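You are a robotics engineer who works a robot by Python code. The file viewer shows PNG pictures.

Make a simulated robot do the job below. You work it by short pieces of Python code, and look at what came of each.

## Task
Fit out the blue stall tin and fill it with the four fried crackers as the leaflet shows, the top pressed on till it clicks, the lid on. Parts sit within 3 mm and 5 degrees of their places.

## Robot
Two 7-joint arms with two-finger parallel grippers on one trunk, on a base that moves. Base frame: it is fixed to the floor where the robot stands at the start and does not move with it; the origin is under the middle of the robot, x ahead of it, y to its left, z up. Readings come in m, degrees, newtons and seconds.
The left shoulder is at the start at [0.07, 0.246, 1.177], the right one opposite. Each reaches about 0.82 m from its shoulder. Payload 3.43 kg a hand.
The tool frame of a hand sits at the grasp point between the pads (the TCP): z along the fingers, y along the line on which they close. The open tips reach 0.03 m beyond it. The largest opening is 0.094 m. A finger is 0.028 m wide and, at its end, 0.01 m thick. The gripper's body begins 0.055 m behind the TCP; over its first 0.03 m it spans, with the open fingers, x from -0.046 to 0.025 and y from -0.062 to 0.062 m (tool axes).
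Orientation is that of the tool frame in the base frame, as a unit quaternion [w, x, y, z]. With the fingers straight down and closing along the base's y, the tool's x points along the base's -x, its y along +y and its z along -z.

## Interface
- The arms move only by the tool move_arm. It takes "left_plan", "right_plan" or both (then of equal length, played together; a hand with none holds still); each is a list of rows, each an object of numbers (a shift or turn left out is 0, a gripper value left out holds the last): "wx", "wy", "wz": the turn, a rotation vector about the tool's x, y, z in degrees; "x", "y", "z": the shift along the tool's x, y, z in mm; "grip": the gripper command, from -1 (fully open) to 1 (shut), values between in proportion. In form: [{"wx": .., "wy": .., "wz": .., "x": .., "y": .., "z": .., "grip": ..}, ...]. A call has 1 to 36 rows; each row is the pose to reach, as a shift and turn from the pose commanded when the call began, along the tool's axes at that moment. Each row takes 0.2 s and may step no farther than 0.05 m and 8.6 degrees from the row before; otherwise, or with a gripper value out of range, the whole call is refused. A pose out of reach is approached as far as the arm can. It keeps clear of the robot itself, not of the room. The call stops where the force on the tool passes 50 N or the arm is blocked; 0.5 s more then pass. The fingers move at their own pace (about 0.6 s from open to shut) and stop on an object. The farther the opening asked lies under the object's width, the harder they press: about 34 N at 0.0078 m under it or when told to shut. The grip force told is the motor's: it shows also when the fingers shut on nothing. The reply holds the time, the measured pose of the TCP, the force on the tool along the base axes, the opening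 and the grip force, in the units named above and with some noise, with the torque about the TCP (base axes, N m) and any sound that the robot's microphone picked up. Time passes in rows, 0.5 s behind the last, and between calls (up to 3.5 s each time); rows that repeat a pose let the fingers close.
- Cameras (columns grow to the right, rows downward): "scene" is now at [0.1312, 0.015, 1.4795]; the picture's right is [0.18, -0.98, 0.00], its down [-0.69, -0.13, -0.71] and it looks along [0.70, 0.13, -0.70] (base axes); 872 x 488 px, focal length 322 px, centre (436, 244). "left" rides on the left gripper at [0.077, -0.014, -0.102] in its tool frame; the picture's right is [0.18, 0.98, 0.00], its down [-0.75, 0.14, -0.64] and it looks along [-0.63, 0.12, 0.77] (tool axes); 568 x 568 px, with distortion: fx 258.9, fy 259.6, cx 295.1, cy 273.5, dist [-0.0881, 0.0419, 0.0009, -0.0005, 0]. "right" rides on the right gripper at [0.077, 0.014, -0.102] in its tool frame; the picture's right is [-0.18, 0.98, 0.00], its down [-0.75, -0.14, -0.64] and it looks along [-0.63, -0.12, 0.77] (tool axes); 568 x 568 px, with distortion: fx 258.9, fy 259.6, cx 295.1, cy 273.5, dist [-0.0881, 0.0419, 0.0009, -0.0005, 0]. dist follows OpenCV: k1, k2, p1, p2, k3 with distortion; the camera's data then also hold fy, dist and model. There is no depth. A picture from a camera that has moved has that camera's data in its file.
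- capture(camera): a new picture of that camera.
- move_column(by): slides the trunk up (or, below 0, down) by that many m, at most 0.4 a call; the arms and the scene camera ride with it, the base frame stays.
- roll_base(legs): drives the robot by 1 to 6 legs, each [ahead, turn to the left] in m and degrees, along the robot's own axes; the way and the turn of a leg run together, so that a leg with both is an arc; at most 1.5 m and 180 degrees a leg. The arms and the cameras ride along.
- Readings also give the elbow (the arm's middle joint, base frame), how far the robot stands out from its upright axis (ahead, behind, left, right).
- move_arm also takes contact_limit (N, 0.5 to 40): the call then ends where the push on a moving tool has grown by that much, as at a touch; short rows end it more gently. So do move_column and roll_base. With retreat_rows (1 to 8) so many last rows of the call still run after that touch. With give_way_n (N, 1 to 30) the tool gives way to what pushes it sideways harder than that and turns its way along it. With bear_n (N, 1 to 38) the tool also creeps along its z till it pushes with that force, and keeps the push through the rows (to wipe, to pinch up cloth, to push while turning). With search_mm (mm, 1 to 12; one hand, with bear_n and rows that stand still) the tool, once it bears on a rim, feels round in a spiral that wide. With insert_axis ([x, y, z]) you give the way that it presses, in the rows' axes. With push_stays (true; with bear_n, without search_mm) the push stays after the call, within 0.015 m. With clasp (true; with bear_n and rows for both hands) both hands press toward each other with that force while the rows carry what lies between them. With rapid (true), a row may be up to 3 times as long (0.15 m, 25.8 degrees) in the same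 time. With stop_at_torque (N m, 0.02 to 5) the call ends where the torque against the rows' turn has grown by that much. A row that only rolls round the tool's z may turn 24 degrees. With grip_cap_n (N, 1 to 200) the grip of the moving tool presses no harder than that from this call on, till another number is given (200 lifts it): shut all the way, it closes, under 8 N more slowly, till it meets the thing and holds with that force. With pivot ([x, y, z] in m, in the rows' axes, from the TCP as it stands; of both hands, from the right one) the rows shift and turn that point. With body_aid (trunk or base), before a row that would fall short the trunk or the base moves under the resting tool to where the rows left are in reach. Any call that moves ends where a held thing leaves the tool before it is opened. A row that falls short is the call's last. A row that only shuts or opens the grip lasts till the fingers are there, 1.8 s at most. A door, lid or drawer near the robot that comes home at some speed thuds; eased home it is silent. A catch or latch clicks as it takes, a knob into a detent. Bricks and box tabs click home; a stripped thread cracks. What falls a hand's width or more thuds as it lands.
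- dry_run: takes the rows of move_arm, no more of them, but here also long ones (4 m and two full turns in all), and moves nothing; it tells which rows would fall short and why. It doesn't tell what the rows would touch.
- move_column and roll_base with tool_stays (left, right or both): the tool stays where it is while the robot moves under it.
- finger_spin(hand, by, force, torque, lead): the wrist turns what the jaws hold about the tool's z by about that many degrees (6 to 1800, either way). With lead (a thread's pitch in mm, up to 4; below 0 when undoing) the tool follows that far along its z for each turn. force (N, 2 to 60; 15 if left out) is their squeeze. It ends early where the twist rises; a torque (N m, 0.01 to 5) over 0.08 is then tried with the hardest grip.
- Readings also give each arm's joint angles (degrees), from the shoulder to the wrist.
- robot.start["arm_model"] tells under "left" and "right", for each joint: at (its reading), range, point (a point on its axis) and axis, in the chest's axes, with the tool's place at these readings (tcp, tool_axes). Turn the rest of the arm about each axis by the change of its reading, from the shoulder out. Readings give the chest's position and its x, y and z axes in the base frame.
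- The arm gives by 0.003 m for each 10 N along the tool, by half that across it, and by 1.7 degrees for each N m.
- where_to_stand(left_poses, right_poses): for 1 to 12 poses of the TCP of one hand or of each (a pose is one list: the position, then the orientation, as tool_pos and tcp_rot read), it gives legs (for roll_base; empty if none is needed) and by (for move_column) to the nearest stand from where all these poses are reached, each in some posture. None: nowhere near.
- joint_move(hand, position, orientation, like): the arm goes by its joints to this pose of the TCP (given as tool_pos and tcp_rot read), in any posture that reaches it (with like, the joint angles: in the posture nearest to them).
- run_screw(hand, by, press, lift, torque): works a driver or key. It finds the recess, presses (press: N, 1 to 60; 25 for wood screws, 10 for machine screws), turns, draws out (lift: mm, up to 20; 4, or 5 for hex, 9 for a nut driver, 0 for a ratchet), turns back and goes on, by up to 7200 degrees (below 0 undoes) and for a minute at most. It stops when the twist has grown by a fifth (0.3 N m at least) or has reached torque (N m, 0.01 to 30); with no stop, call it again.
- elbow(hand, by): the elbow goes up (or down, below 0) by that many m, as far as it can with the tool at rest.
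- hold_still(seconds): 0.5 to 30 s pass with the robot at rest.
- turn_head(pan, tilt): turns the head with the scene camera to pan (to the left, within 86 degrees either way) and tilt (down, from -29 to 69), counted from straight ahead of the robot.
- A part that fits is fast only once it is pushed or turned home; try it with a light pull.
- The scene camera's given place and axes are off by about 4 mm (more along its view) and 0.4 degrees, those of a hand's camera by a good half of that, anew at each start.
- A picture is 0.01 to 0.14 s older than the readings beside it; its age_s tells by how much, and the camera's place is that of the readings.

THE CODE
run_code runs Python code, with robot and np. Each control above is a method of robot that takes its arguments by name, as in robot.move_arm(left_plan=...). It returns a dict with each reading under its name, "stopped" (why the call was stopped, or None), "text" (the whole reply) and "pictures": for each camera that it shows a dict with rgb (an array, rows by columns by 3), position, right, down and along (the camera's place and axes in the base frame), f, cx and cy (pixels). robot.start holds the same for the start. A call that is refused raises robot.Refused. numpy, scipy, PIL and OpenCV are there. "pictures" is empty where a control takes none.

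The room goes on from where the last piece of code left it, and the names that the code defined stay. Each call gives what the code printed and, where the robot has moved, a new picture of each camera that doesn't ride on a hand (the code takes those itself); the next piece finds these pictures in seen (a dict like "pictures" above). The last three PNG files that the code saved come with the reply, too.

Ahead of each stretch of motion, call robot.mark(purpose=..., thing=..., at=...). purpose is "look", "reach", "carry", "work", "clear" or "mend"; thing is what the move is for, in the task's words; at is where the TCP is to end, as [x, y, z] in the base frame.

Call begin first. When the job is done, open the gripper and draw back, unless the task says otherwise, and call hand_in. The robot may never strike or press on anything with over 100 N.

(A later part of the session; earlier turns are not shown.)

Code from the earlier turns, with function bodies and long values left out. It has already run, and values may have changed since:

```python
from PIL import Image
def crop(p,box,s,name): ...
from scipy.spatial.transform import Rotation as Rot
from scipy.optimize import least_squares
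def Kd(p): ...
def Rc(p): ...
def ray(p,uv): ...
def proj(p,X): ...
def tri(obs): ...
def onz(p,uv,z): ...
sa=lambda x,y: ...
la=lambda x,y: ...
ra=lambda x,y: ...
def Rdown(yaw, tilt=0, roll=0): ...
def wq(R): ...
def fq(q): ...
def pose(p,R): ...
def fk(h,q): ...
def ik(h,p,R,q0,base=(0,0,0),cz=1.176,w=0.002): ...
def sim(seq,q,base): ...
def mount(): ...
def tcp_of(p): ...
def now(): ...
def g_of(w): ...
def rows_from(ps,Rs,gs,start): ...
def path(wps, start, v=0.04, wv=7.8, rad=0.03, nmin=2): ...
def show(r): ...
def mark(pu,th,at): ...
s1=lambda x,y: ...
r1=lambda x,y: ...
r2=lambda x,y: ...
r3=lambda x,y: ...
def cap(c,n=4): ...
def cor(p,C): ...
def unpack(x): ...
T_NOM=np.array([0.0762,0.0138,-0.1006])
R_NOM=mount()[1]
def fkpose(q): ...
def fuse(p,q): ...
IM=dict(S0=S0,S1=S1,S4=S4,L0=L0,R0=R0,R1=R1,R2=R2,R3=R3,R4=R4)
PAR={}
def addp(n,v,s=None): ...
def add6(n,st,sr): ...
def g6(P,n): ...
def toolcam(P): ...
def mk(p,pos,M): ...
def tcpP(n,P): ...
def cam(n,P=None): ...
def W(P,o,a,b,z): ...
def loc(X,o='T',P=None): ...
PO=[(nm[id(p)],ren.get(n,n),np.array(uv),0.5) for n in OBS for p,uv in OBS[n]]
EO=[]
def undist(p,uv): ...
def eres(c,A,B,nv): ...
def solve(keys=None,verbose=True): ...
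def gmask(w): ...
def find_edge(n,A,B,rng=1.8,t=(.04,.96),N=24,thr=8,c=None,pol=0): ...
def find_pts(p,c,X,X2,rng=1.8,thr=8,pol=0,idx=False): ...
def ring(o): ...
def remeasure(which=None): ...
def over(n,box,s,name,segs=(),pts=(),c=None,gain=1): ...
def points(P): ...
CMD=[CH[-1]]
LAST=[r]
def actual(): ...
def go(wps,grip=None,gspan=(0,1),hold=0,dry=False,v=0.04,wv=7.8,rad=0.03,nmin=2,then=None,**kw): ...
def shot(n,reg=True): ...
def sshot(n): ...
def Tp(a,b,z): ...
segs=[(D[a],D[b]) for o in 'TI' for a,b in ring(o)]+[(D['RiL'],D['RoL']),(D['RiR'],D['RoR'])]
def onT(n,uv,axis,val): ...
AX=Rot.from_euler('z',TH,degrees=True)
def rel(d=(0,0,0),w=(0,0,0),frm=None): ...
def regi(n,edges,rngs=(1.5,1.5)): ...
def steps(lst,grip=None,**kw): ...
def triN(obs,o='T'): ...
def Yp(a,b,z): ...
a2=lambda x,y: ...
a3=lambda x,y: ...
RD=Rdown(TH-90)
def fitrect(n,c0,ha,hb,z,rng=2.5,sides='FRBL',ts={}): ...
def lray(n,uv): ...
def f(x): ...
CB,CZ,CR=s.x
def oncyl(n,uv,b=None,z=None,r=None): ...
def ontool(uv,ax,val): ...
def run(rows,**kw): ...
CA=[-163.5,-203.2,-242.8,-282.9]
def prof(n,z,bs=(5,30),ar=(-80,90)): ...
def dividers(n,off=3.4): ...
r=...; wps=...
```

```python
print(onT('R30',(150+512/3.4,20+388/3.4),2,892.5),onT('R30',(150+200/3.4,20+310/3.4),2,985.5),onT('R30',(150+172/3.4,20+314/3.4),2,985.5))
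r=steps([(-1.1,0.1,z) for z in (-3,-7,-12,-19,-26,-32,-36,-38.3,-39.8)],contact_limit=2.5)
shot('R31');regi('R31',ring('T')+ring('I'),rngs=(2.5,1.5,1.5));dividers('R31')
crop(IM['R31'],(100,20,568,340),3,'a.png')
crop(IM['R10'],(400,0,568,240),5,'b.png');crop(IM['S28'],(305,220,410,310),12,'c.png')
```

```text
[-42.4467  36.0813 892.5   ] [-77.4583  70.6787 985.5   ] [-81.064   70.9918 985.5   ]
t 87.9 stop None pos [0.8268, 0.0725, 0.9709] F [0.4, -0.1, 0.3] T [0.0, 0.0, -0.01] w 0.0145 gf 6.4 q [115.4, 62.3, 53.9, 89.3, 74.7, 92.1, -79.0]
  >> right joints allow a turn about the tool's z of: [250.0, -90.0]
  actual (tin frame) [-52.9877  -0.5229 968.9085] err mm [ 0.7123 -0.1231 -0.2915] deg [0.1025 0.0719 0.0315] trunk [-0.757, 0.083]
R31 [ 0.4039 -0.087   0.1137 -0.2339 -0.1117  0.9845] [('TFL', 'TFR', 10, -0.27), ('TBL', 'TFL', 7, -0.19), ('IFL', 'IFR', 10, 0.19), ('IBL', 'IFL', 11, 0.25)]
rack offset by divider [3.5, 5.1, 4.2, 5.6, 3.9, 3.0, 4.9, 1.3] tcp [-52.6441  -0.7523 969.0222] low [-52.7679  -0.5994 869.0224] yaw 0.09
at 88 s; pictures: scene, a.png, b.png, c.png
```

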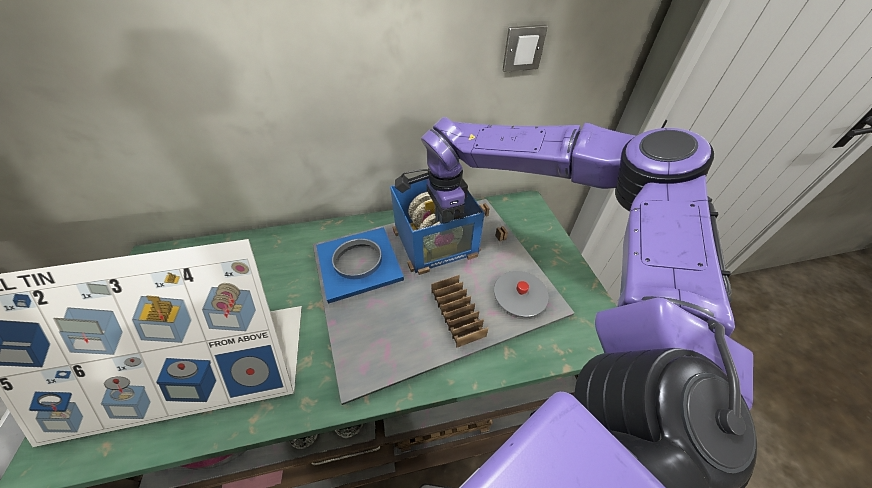

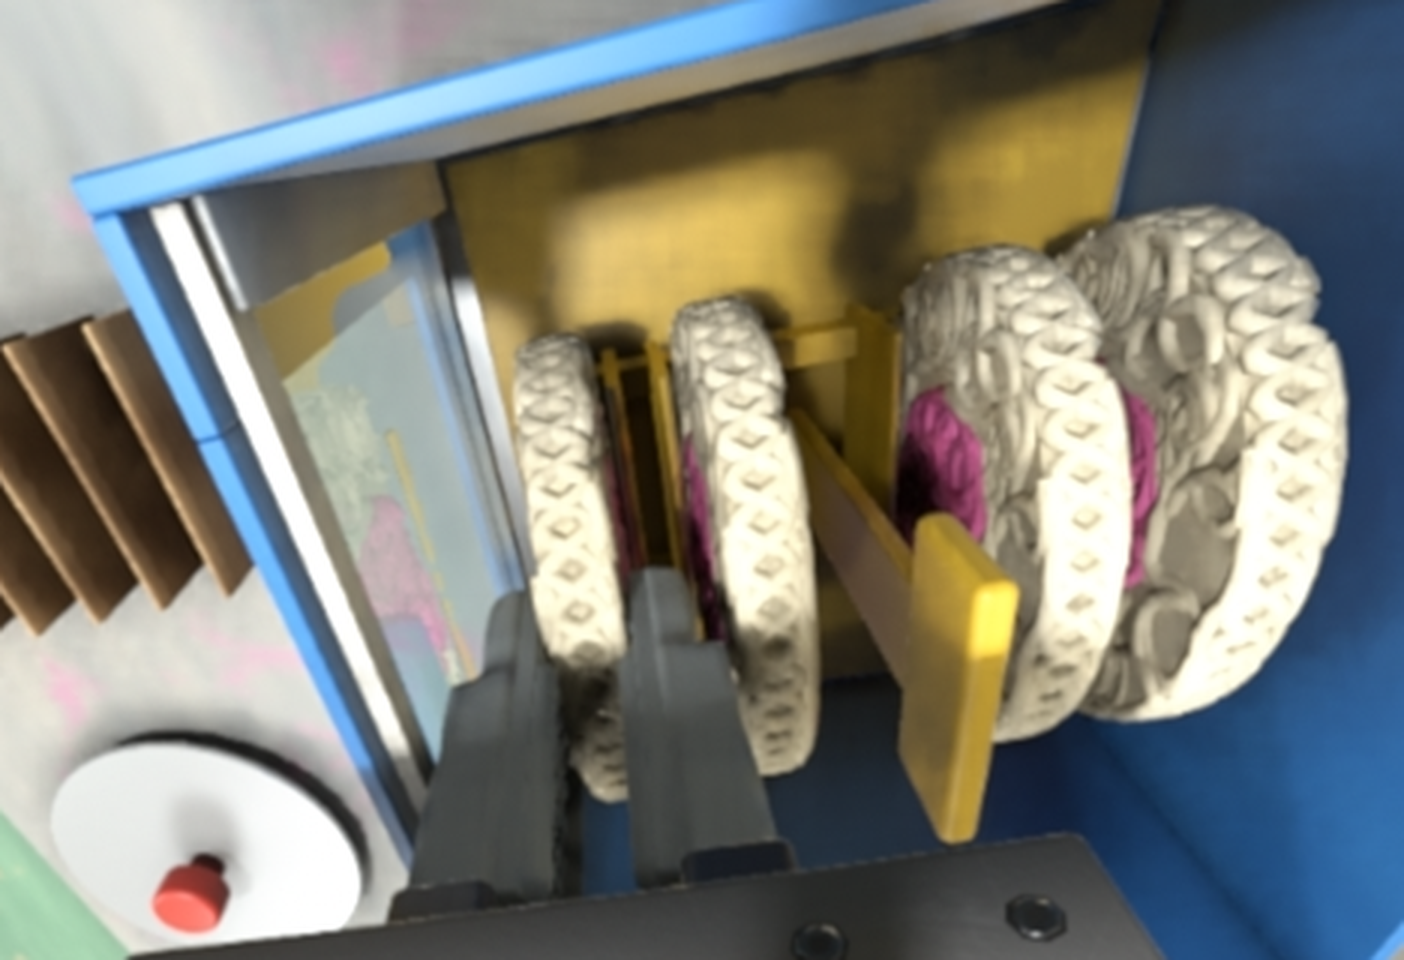

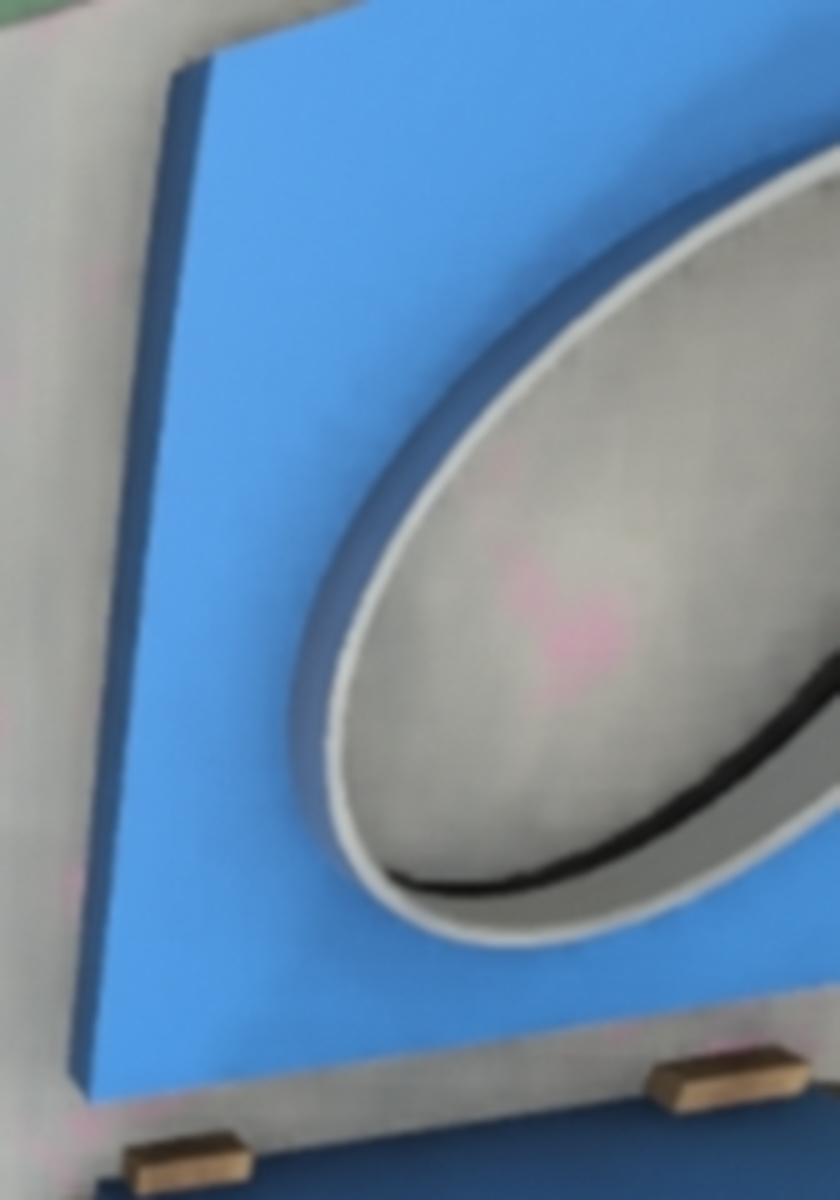

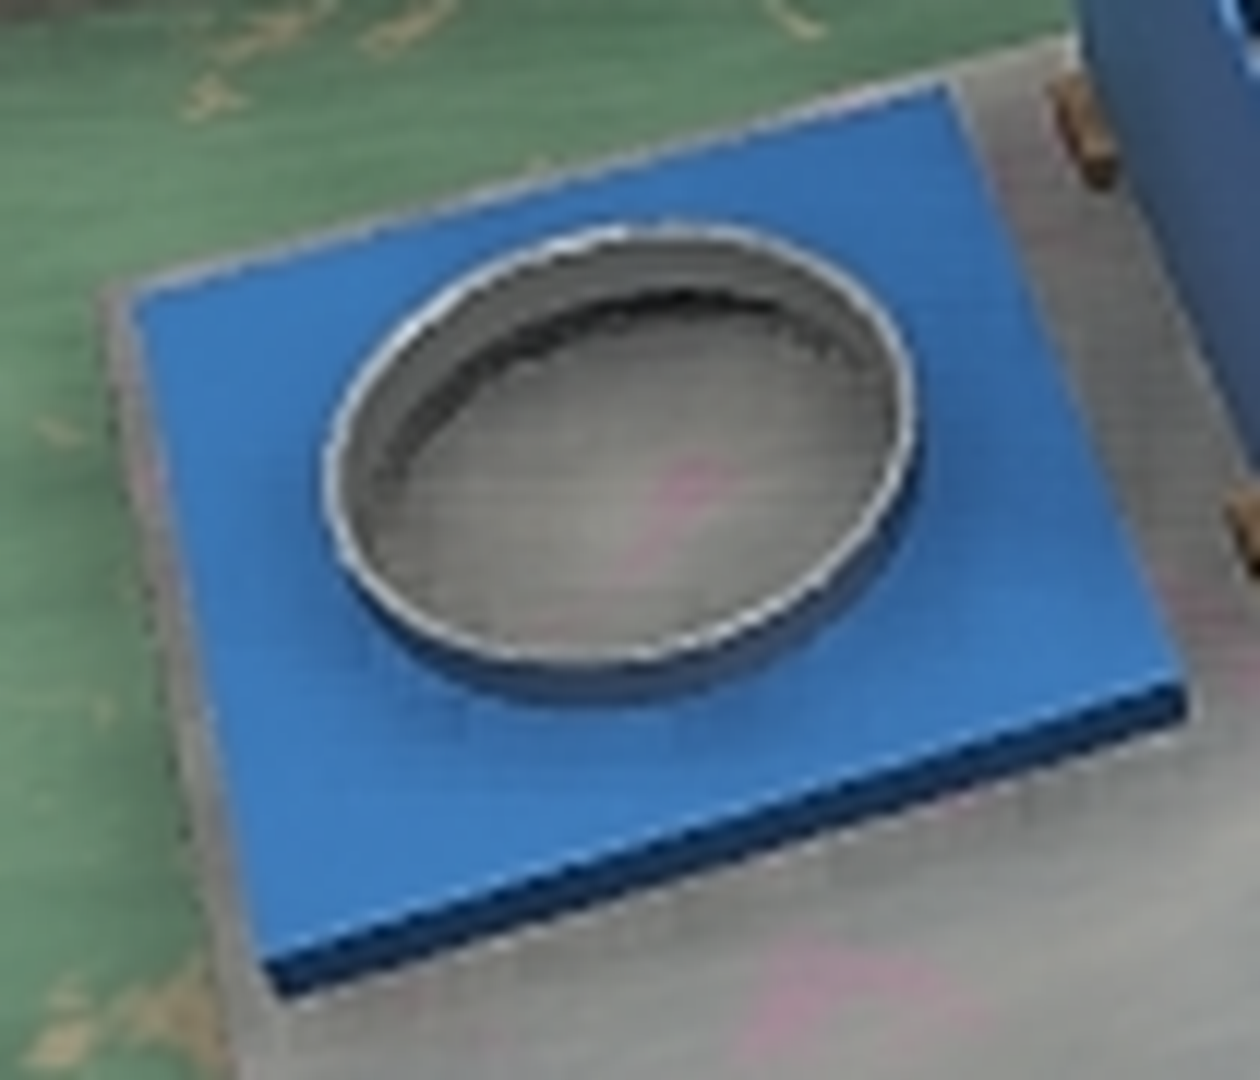

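```python
def Op(a,b,z): return W(PAR,'O',a/1000,b/1000,z/1000)
def circ(c,r,z,N=72,F=None,d=0):
    F=F or Tp;return np.array([F(c[0]+r*np.cos(t+d),c[1]+r*np.sin(t+d),z) for t in np.linspace(0,2*np.pi,N,endpoint=False)])
def fitcirc(ns,c,r,z,pol=0,rngs=(2.5,1.5,1.2),fixz=False,fixr=False,thr=8):
    x=np.array([c[0],c[1],r,z],float);x0=x.copy()
    for rng in rngs:
        rays=[]
        for n in ns:
            for u in find_pts(IM[n],cam(n),circ(x,x[2],x[3]),circ(x,x[2],x[3],d=1e-3),rng=rng,pol=pol,thr=thr):rays.append((n,)+lray(n,u))
        def f(x): return [np.linalg.norm((p+v*(x[3]-p[2])/v[2])[:2]-x[:2])-x[2] for n,p,v in rays]
        free=[0,1]+([] if fixr else [2])+([] if fixz else [3])
        def ff(y): xx=x.copy();xx[free]=y;return f(xx)
        s=least_squares(ff,x[free],loss='cauchy',f_scale=.5);x[free]=s.x
    print(x.round(2),{n:(sum(r_[0]==n for r_ in rays),round(float(np.median([abs(e) for r_,e in zip(rays,s.fun) if r_[0]==n] or [0])),2)) for n in ns});return x
OC=loc(Op(0,0,0))[:2]*1000;print(OC)
print([onT('R2',(x/2.5,y/2.5),2,879).round(1) for x,y in [(1065,390),(1333,275),(1150,473),(1255,203)]])
xo=fitcirc(['R1','R2','R3','R10','S28'],OC,55.5,879,pol=-1);xo2=fitcirc(['R1','R2','R3','R10','S28'],OC,53,879,pol=1)
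over('R2',(400,40,568,220),6,'a.png',[circ(xo,xo[2],xo[3]),circ(xo2,xo2[2],xo2[3])])
print('skirt bottom',onT('R10',(400+170/5,75/5),0,OC[0]-89.2),onT('R10',(400+68/5,1075/5),0,OC[0]-89.2),onT('R10',(400+90/5,1103/5),0,OC[0]-89.2))
KC=loc(points(PAR)['knob'])*1000;print(KC)
print([onT('R6',(x/2.5,y/2.5),2,860).round(1) for x,y in [(469,548),(645,572),(545,482),(570,638)]])
crop(IM['R31'],(100,250,240,340),10,'b.png');crop(IM['R13'],(70,250,180,350),10,'c.png')
```

```text
[ -5.9571 205.5976]
[array([-57.6, 176.3, 879. ]), array([ 35.8, 248.2, 879. ]), array([ 10.7, 148.6, 879. ]), array([-17.8, 263. , 879. ])]
[ -5.76 205.56  58.81 879.53] {'R1': (61, 0.58), 'R2': (71, 0.21), 'R3': (24, 0.13), 'R10': (42, 0.1), 'S28': (72, 0.3)}
[ -6.98 205.55  54.92 880.02] {'R1': (64, 0.95), 'R2': (69, 0.16), 'R3': (22, 0.2), 'R10': (41, 0.33), 'S28': (72, 0.36)}
skirt bottom [-95.1571 294.3403 850.6472] [-95.1571 117.7202 851.8199] [-95.1571 117.77   865.8942]
[-231.916  -117.7609  883.4761]
[array([-287.3,  -91.6,  860. ]), array([-173.4, -133.9,  860. ]), array([-218.1,  -57.7,  860. ]), array([-245. , -177.7,  860. ])]
at 88 s; pictures: a.png, b.png, c.png
```

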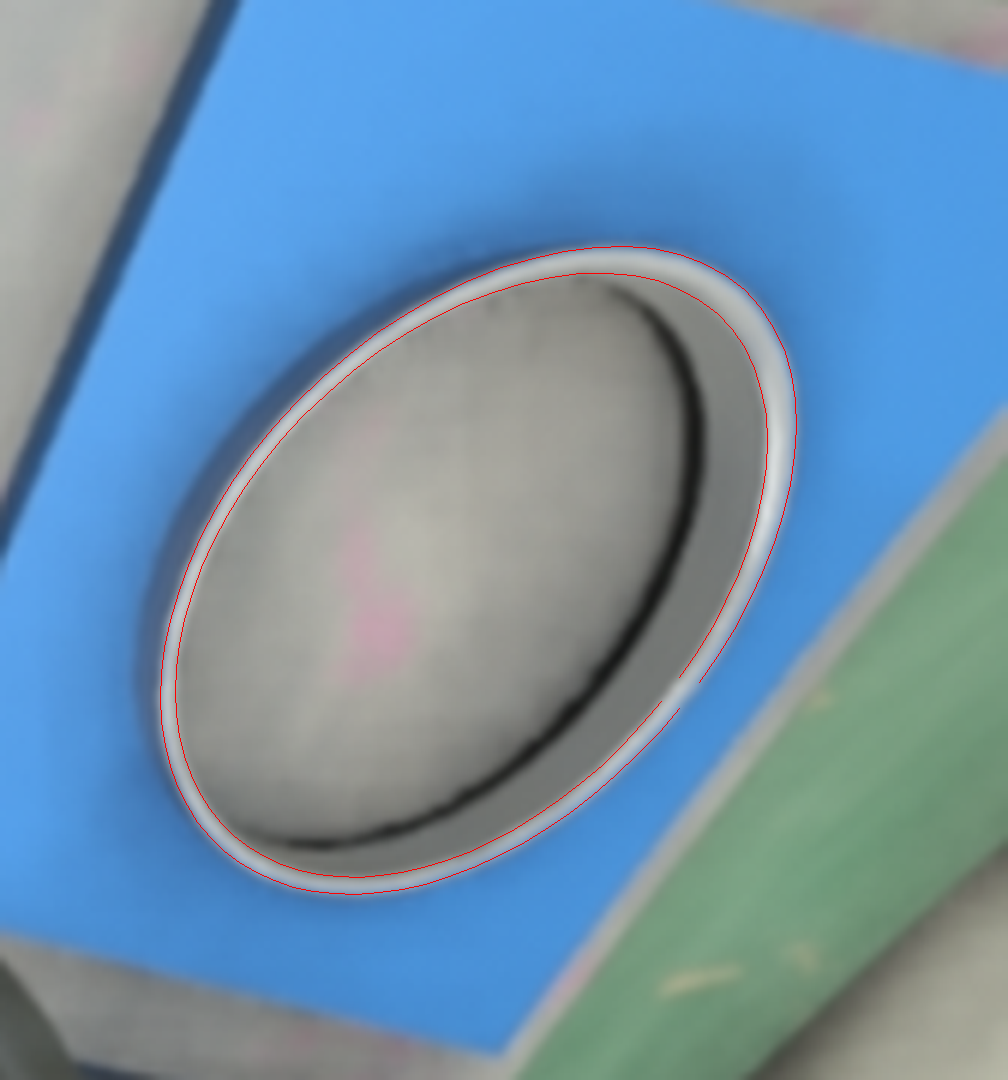

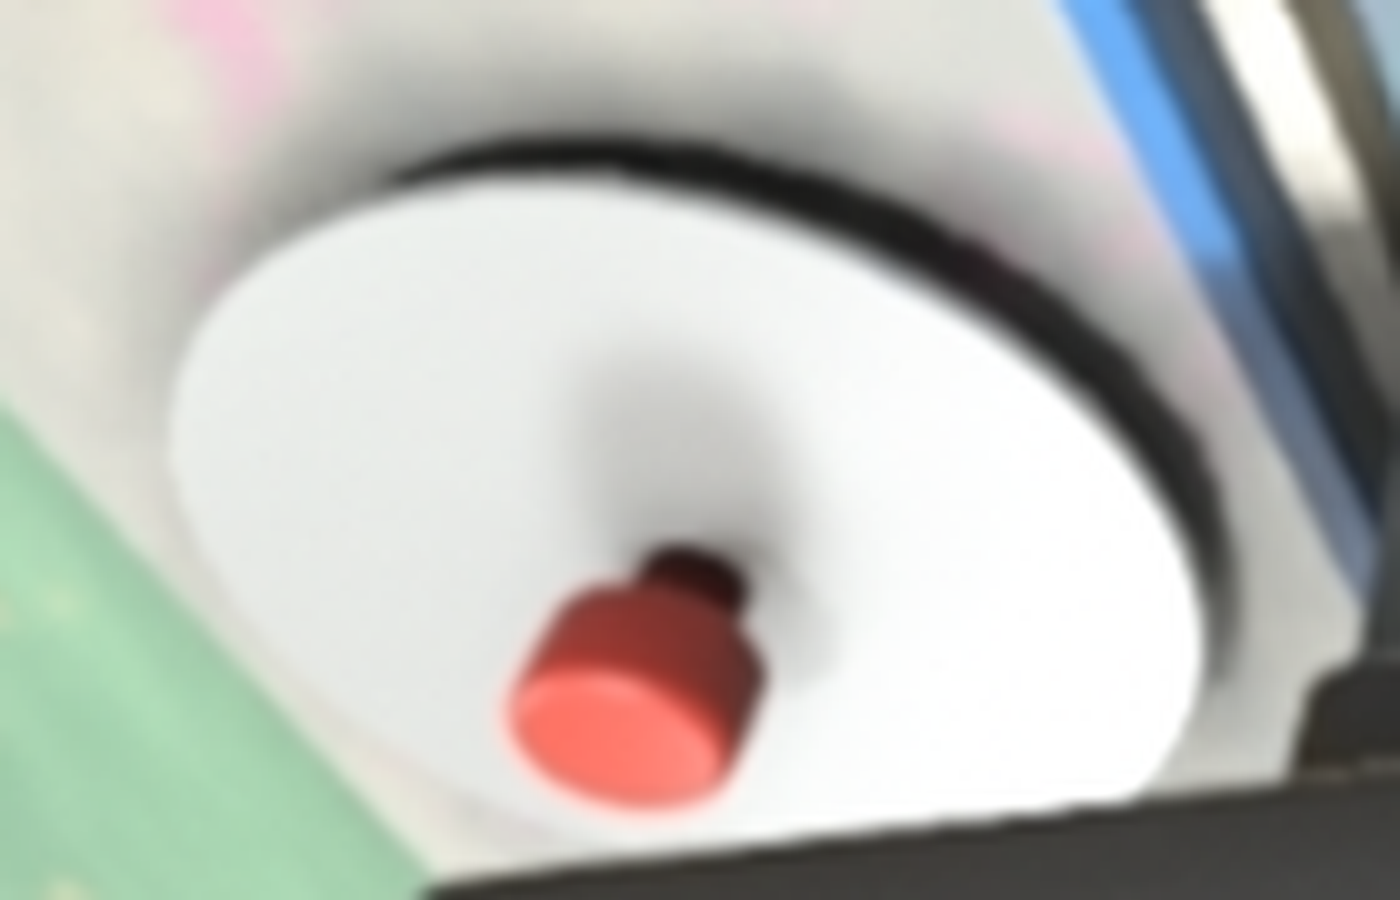

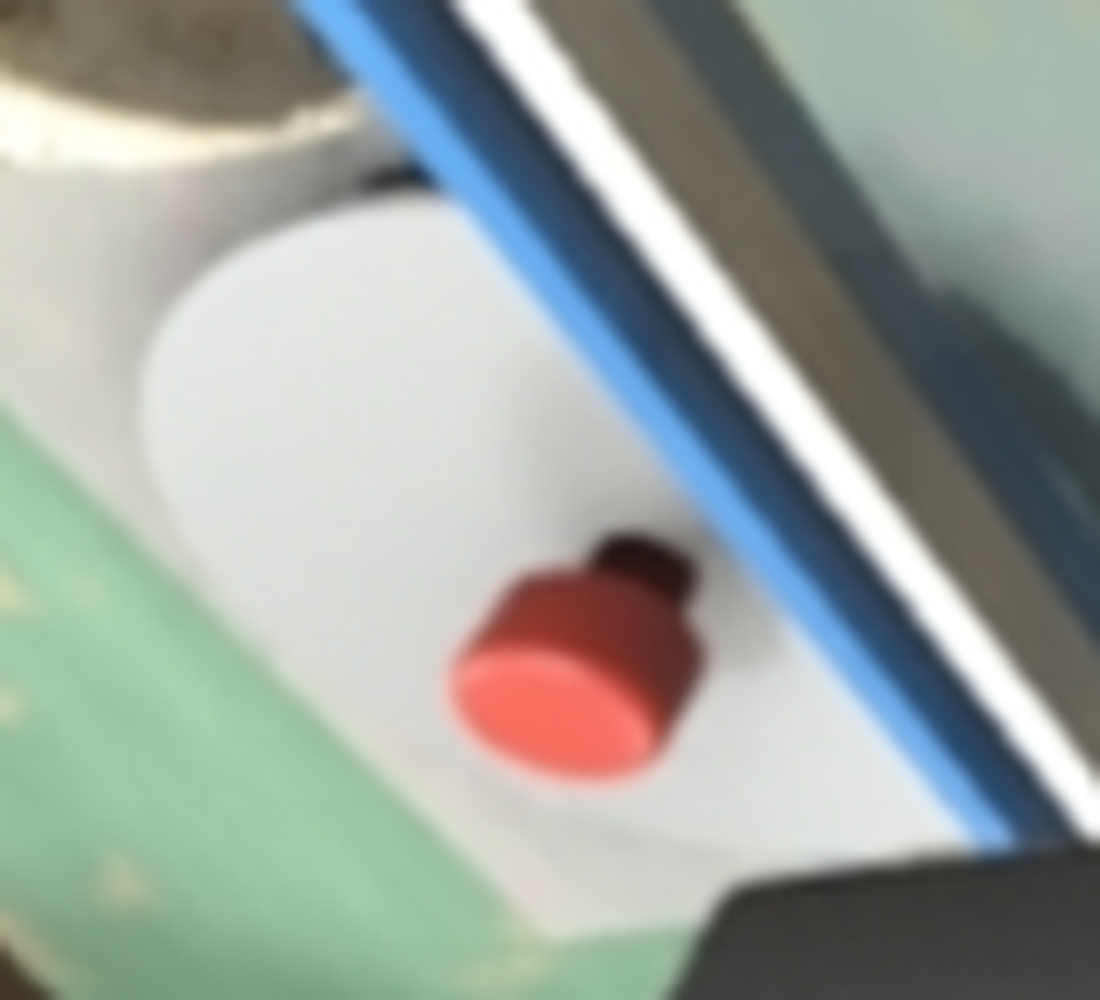

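```python
A_=triN([('R1',(760/2,345/2)),('S1',(1468/5,235+793/5)),('L0',(610/2,279/2))]);print(A_)
B_=triN([('R1',(170+935/5.5,185+392/5.5)),('S0',(90+1232/5,175+410/5)),('L0',(609/2,490/2))]);print(B_)
p,v=lray('S1',(1242/5,235+17/5));d=(B_[0]-A_[0])[:2];nrm=np.array([-d[1],d[0]]);t=((A_[0][:2]-p[:2])@nrm)/(v[:2]@nrm);print('leaflet top right',p+t*v)
print('camera housing',onT('S13',(380+42/8,130+275/8),0,25),onT('S13',(380+42/8,130+275/8),0,10),onT('S13',(380+102/8,130+330/8),0,5),'tcp b=1,z=984')
wps=[rel((0,0,40)),(Tp(-53,3,1046),RD),(Op(-55.9,0,1046),RD),(Op(-55.9,0,898),RD)]
go(wps,v=0.036,rad=0.025,dry=True)
```

```text
(array([-262.3783,  385.6988,  842.929 ]), [array([-0.2, -0.7]), array([-0.3, -0.3]), array([0.1, 0.2])])
(array([-72.9729, 352.3805, 842.8889]), [array([ 0. , -0.1]), array([-0.1,  0.1]), array([-0.1,  0.3])])
leaflet top right [-113.9062  359.5811 1104.6991]
camera housing [  25.      100.9927 1092.7158] [  10.      103.9132 1102.607 ] [   5.       91.3576 1086.2408] tcp b=1,z=984
14 every row is in reach
[[-54.0, -0.0, 981.0], [-54.0, 0.0, 1008.0], [-53.0, 8.0, 1038.0], [-54.0, 37.0, 1046.0], [-56.0, 73.0, 1046.0], [-58.0, 108.0, 1046.0], [-59.0, 144.0, 1046.0], [-61.0, 180.0, 1046.0], [-62.0, 203.0, 1033.0], [-62.0, 206.0, 1000.0], [-62.0, 206.0, 964.0], [-62.0, 206.0, 928.0], [-62.0, 206.0, 906.0], [-62.0, 206.0, 898.0]]
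at 88 s; pictures: scene
```

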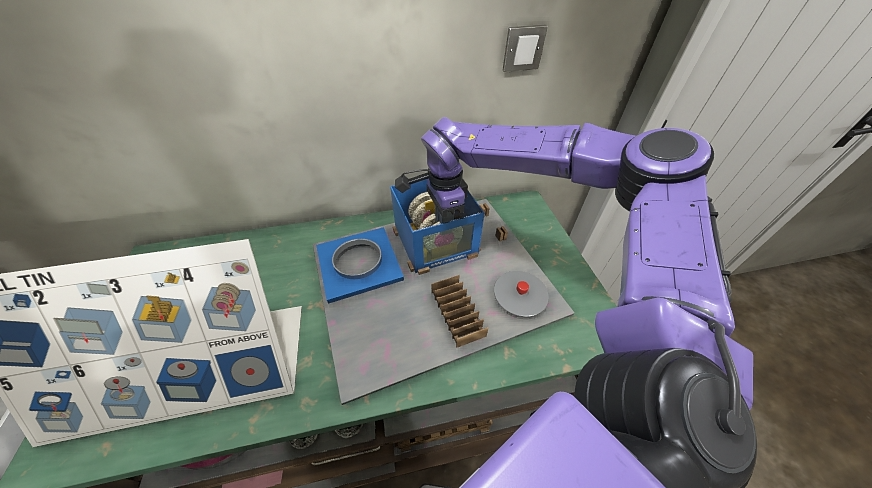

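```python
mark('clear','the fourth fried cracker',Tp(-53,3,1046))
r=run([dict(grip=g_of(0.0183))])
r=go([rel((0.2,0,40)),(Tp(-53,3,1046),RD)],v=0.03)
shot('R32');sshot('S32');regi('R32',ring('T')+ring('I'),rngs=(2.5,1.5,1.5));dividers('R32')
SL=3.6+np.array([-56.4,-25.25,25.25,56.4])
def disc(a,b=0,z=911.5,r=50): return np.array([Tp(a,b+r*np.cos(t),z+r*np.sin(t)) for t in np.linspace(-.2,np.pi-.3,50)])
over('R32',(180,30,500,290),4.5,'a.png',[disc(a) for a in SL])
fitrect('R32',(3.4,0),75.4,79.3,856,rng=1.2,sides='FBL',ts=dict(F=(.02,.25),B=(.8,.98)))
crop(IM['S32'],(380,150,510,280),8,'b.png')
```

```text
t 88.5 stop None pos [0.827, 0.0725, 0.9705] F [-1.0, 1.2, -0.6] T [-0.04, 0.01, 0.01] w 0.0187 gf 0.1 q [115.3, 62.3, 53.9, 89.3, 74.7, 92.1, -79.0]
  >> right_mean force: [0.22, 0.09, 0.24]
  >> right joints allow a turn about the tool's z of: [250.0, -90.0]
FK/cam differ [1.9868 0.939  2.4808]
  actual (tin frame) [-51.6501  -0.5212 969.9944] err mm [ 2.05   -0.1206  0.7944] deg [0.0842 0.1274 0.0294] trunk [-0.757, 0.083]
t 90.0 stop None pos [0.8269, 0.0772, 1.0455] F [-0.5, -0.6, 0.4] T [-0.03, 0.01, 0.01] w 0.0187 gf 0.0 q [124.5, 61.0, 53.7, 88.3, 74.1, 103.2, -84.2]
  >> right joints allow a turn about the tool's z of: [260.0, -90.0]
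FK/cam differ [2.1585 1.407  2.436 ]
  actual (tin frame) [ -50.9435    3.8606 1046.4603] err mm [2.0559 0.862  0.4603] deg [ 0.1088  0.1021 -0.0827] trunk [-0.757, 0.083]
FK/cam differ [2.1585 1.407  2.436 ]
R32 [-0.3276 -0.1158  0.9726  0.0899 -0.1275  0.2889] [('TFL', 'TFR', 11, -0.02), ('TBR', 'TBL', 22, -0.01), ('IFL', 'IFR', 11, -0.01)]
rack offset by divider [5.6, 1.3, 5.1, 3.1, 4.9, 5.6, 5.6, 5.6] tcp [ -51.2907    3.8734 1047.4329] low [-51.4535   4.0672 947.4333] yaw -0.07
R32 centre [3.96 3.05] yaw -0.04 grow -0.0 {'F': (37, 0.0), 'B': (0, 0.0), 'L': (40, 0.0)}
at 90 s; pictures: scene, a.png, b.png
```

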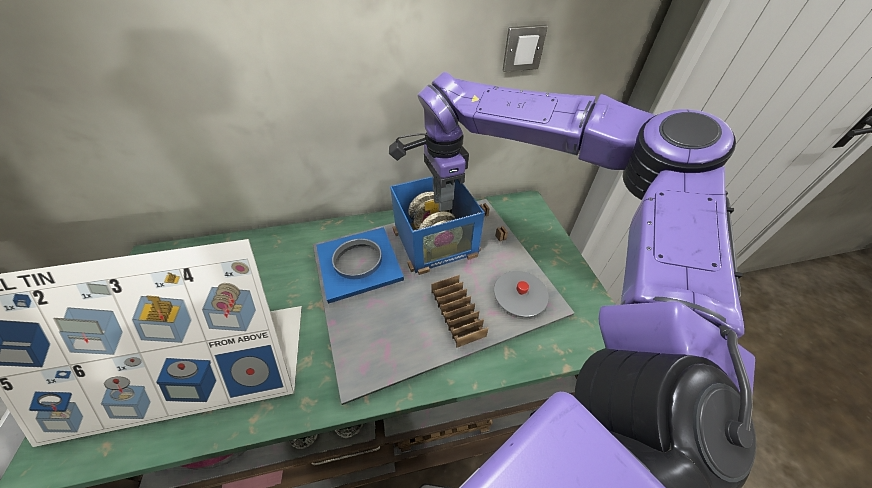

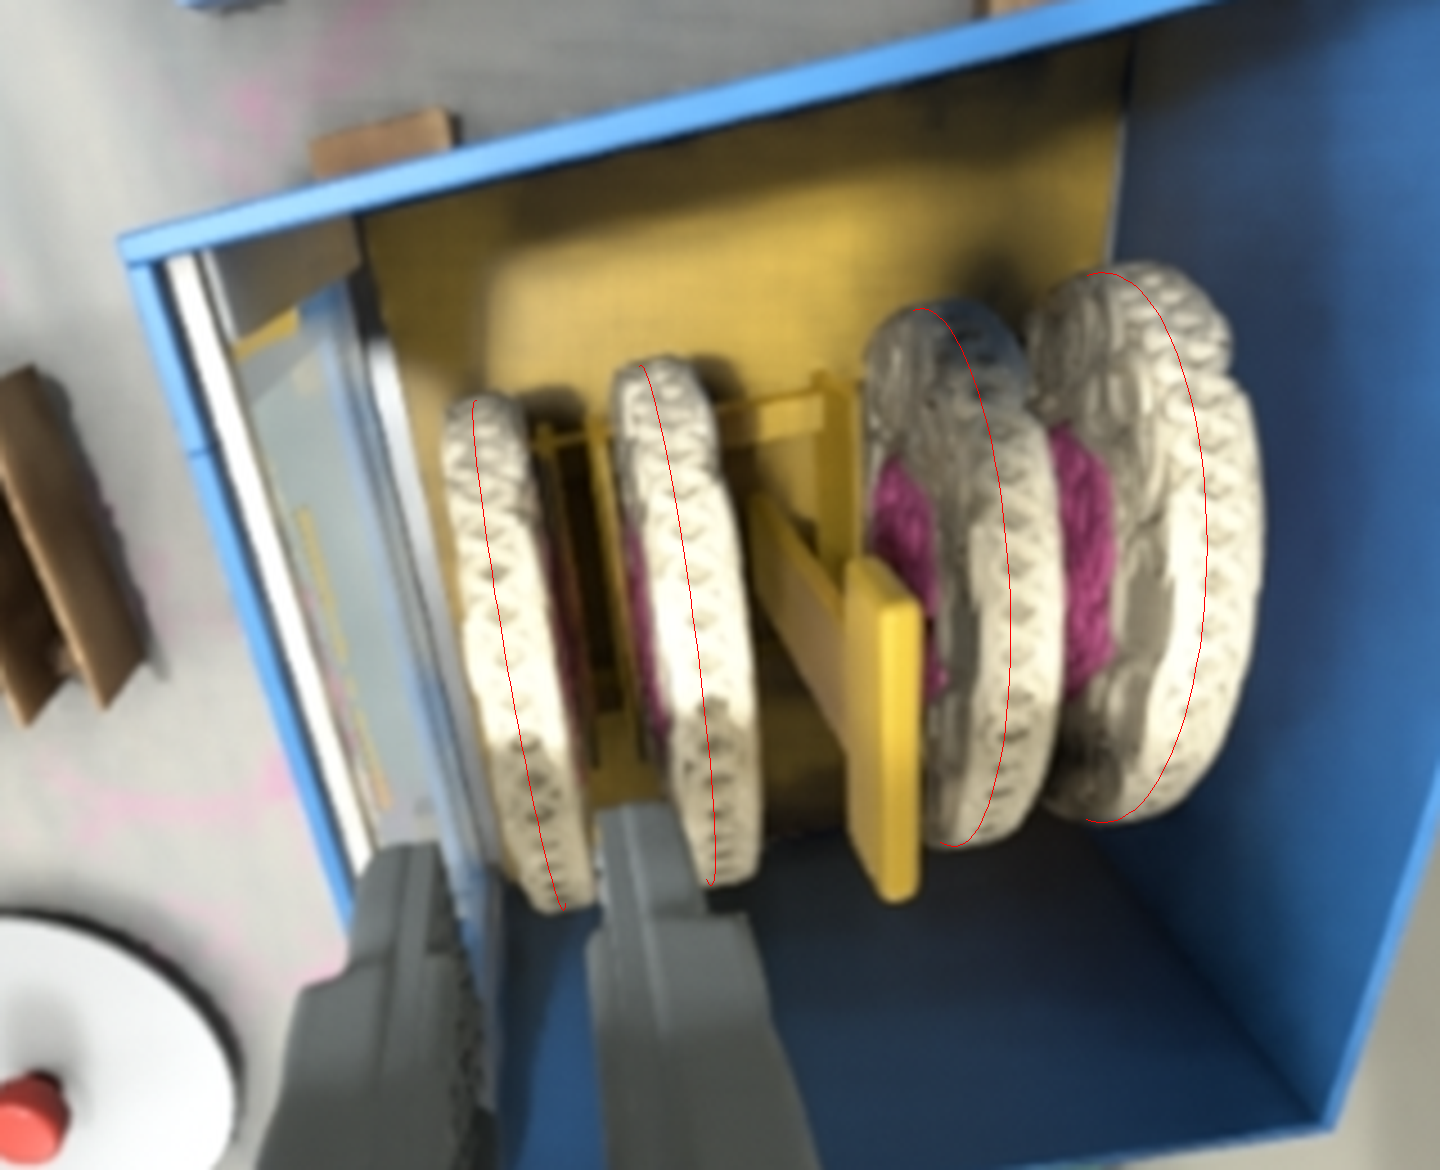

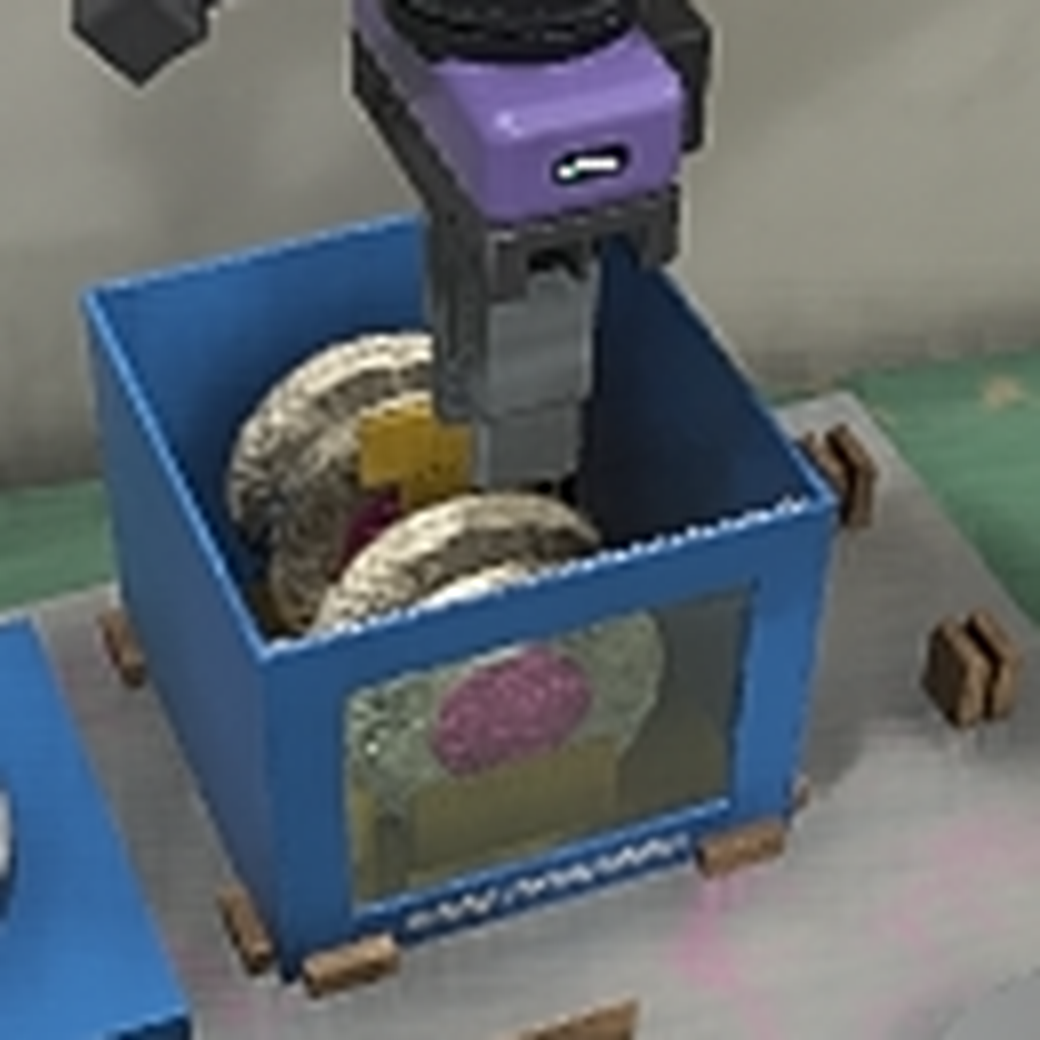

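```python
def fuse(p,q):
    Rc_=Rot.from_matrix(Rc(p))*R_NOM.inv();pc=p['position']-Rc_.apply(T_NOM);pf,Rf=fkpose(q);pr=np.array(LAST[0]['right_tool_pos'])
    if np.linalg.norm(pr-pf)>0.005: print('FK/reading differ',(pr-pf)*1000);pf=pr
    return 0.35*pf+0.25*pc+0.4*pr,Rot.concatenate([Rc_,Rf]).mean()
def shot(n):
    p=cap('right');p['tcp']=fuse(p,LAST[0]['right_joint angles']);p['w']=LAST[0]['right_gripper_width'];p['cmd']=CMD[0];IM[n]=p;add6(n+'_',.0007,.0013);return p
shot('R32')
PO+=[('R32','TFL',np.array([180+117/4.5,30+238/4.5]),.5),('R32','TBR',np.array([180+1336/4.5,30+1129/4.5]),.5)]
EO[:]=[e for e in EO if e[0]!='R32'];solve([f'R32_{i}' for i in range(6)])
regi('R32',ring('T')+ring('I'),rngs=(1.8,1.5,1.5));dividers('R32')
over('R32',(180,30,500,290),4.5,'a.png',[disc(a) for a in SL]+segs+[[Tp(3.6+i*2.5,j*24,983) for i,j in((1,1),(1,-1),(-1,-1),(-1,1),(1,1))]])
for n in ('R13','R16','R21','R22','R26','R27','R30','R31','R32'):
    a,B=tcpP(n,PAR);print(n,AX.inv().apply(a-IM[n]['cmd'][0])*1000,AX.inv().apply(np.degrees((B*IM[n]['cmd'][1].inv()).as_rotvec())))
for n in ('R21','R26'):fitrect(n,(3.6,0),75.4,79.3,856,rng=1.2,sides='FL',ts=dict(F=(.02,.25)))
```

```text
R32_0=0.1(0.2)  R32_1=-0.5(0.2)  R32_2=-0.0(0.4)  R32_3=-0.1(1.3)  R32_4=-0.2(1.3)  R32_5=-0.9(1.2) rms 0.6021292150823199
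R32 [ 0.3549 -0.2773 -0.4345 -0.2645 -0.0016 -0.06  ] [('TFL', 'TFR', 11, -0.1), ('TBR', 'TBL', 21, 0.22), ('TBL', 'TFL', 19, 0.0), ('IFL', 'IFR', 11, 0.21), ('IBR', 'IBL', 22, -0.21), ('IBL', 'IFL', 21, -0.0)]
rack offset by divider [4.9, 5.0, 4.2, 2.1, 3.4, 4.9, 5.6, 5.6] tcp [ -52.0877    3.0966 1044.7891] low [-52.2752   3.2622 944.7894] yaw -0.09
R13 [-0.1177 -0.0199  0.1233] [-0.121   0.0292 -0.1223]
R16 [ 0.7978 -0.894   0.6186] [ 0.0317 -0.0821 -0.0133]
R21 [ 0.2068  0.0789 -1.0616] [ 0.0166 -0.0149 -0.1161]
R22 [ 0.6373 -0.779  -0.3121] [ 0.0409 -0.0062 -0.1402]
R26 [ 0.0168  0.5083 -0.5444] [-0.0582 -0.1423 -0.1057]
R27 [ 0.9572  0.3193 -0.0992] [-0.0063 -0.0575 -0.0701]
R30 [ 1.0486 -0.3279 -0.995 ] [ 0.0802  0.1238 -0.0188]
R31 [ 1.0561 -0.3523 -0.1778] [0.0876 0.0709 0.0879]
R32 [ 0.9122  0.0972 -1.2109] [ 0.0947  0.1075 -0.0861]
R21 centre [ 4.06 -6.94] yaw 0.08 grow -0.0 {'F': (38, -0.02), 'L': (0, 0.0)}
R26 centre [ 4.4  10.08] yaw 0.02 grow -0.0 {'F': (40, -0.01), 'L': (0, 0.0)}
at 90 s; pictures: a.png
```

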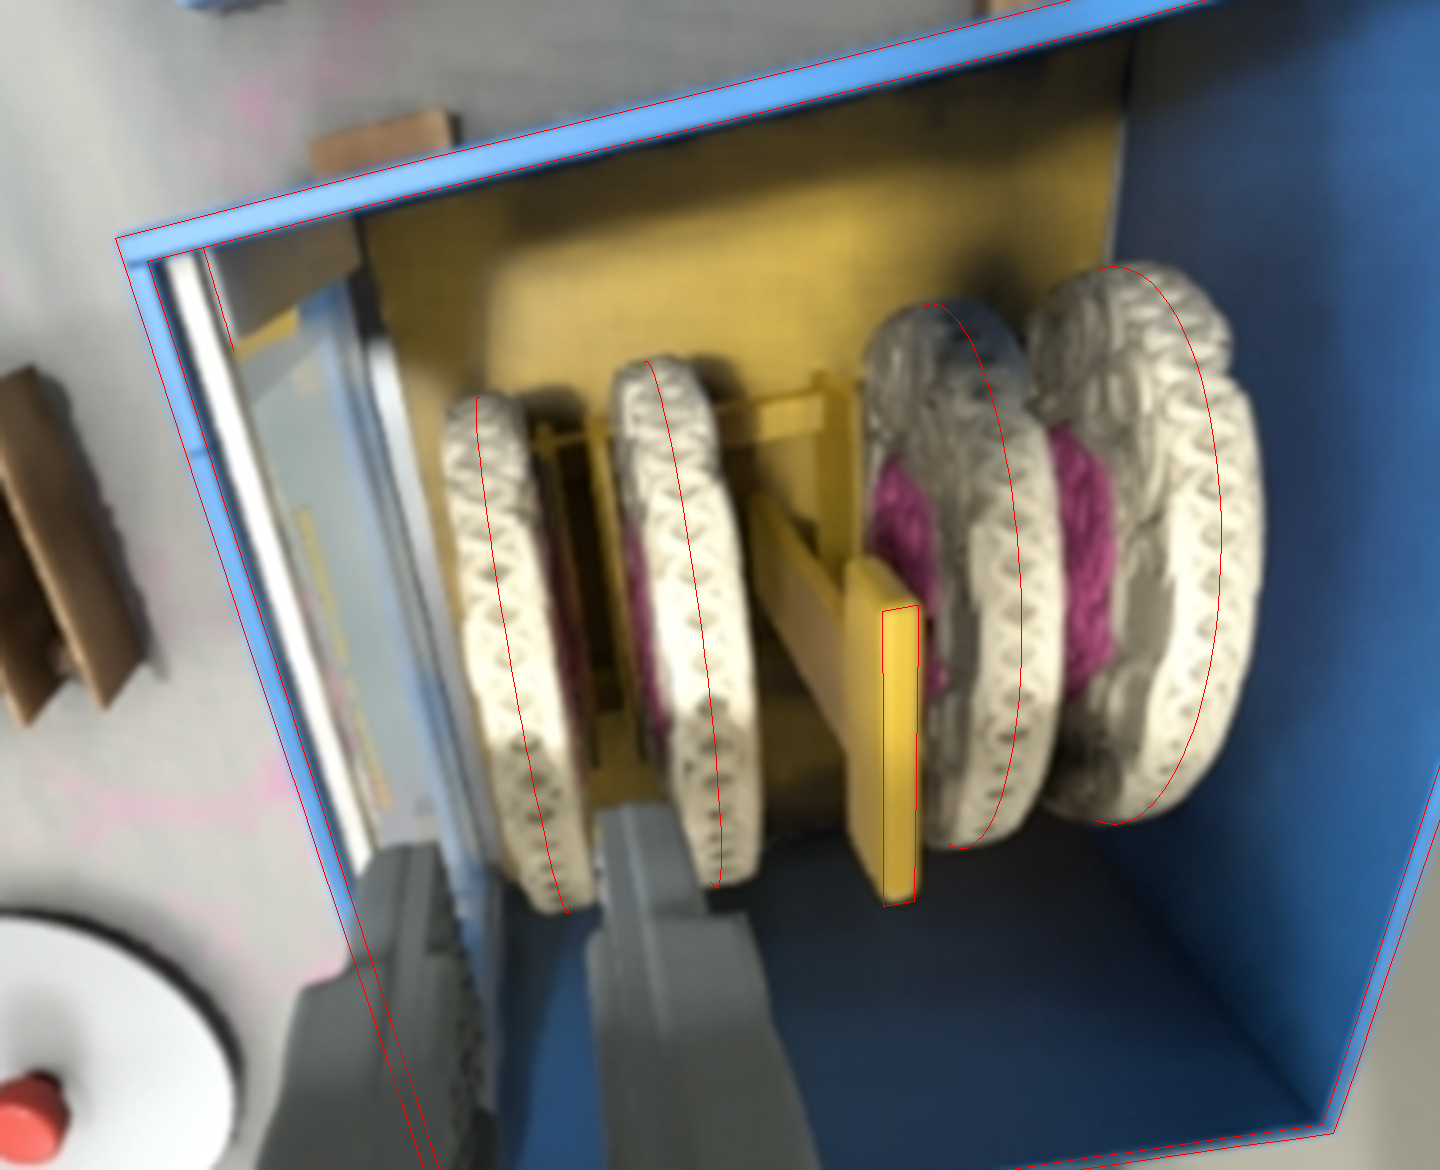

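```python
mark('reach','the top',Op(-56,0,898))
wps=[(Op(-56.4,-10,1046),RD),(Op(-56.4,0,1000),RD),(Op(-56.4,0,900),RD)]
r=go(wps,v=0.036,rad=0.03,grip=g_of(0.028),gspan=(0.1,0.5))
shot('R33');sshot('S33');regi('R33',ring('O'),rngs=(2.5,1.5,1.5))
a,B=tcpP('R33',PAR);print(loc(a,'O')*1000)
D=points(PAR)
over('R33',(0,0,568,400),2.5,'a.png',[(D[a],D[b]) for a,b in ring('O')]+[circ(OC,58.3,879.7),circ(OC,55.2,879.7)])
```

```text
t 92.8 stop None pos [0.7435, 0.262, 0.9006] F [-0.4, -0.5, -0.5] T [0.0, 0.0, 0.0] w 0.0286 gf 0.1 q [98.0, 33.2, 63.4, 78.3, 78.0, 82.8, -55.9]
  >> right joints allow a turn about the tool's z of: [230.0, -110.0]
  actual (tin frame) [-62.1046 206.0064 900.1331] err mm [0.2522 0.3709 0.1331] deg [0.0467 0.076  0.0069] trunk [-0.757, 0.083]
R33 [ 0.2304  0.3572 -0.1348  0.0157 -0.0086 -0.6268] [('OFL', 'OFR', 10, -0.01), ('OBR', 'OBL', 11, 0.01), ('OBL', 'OFL', 13, 0.0)]
[-55.8023   0.6186 899.9983]
at 93 s; pictures: scene, a.png
```

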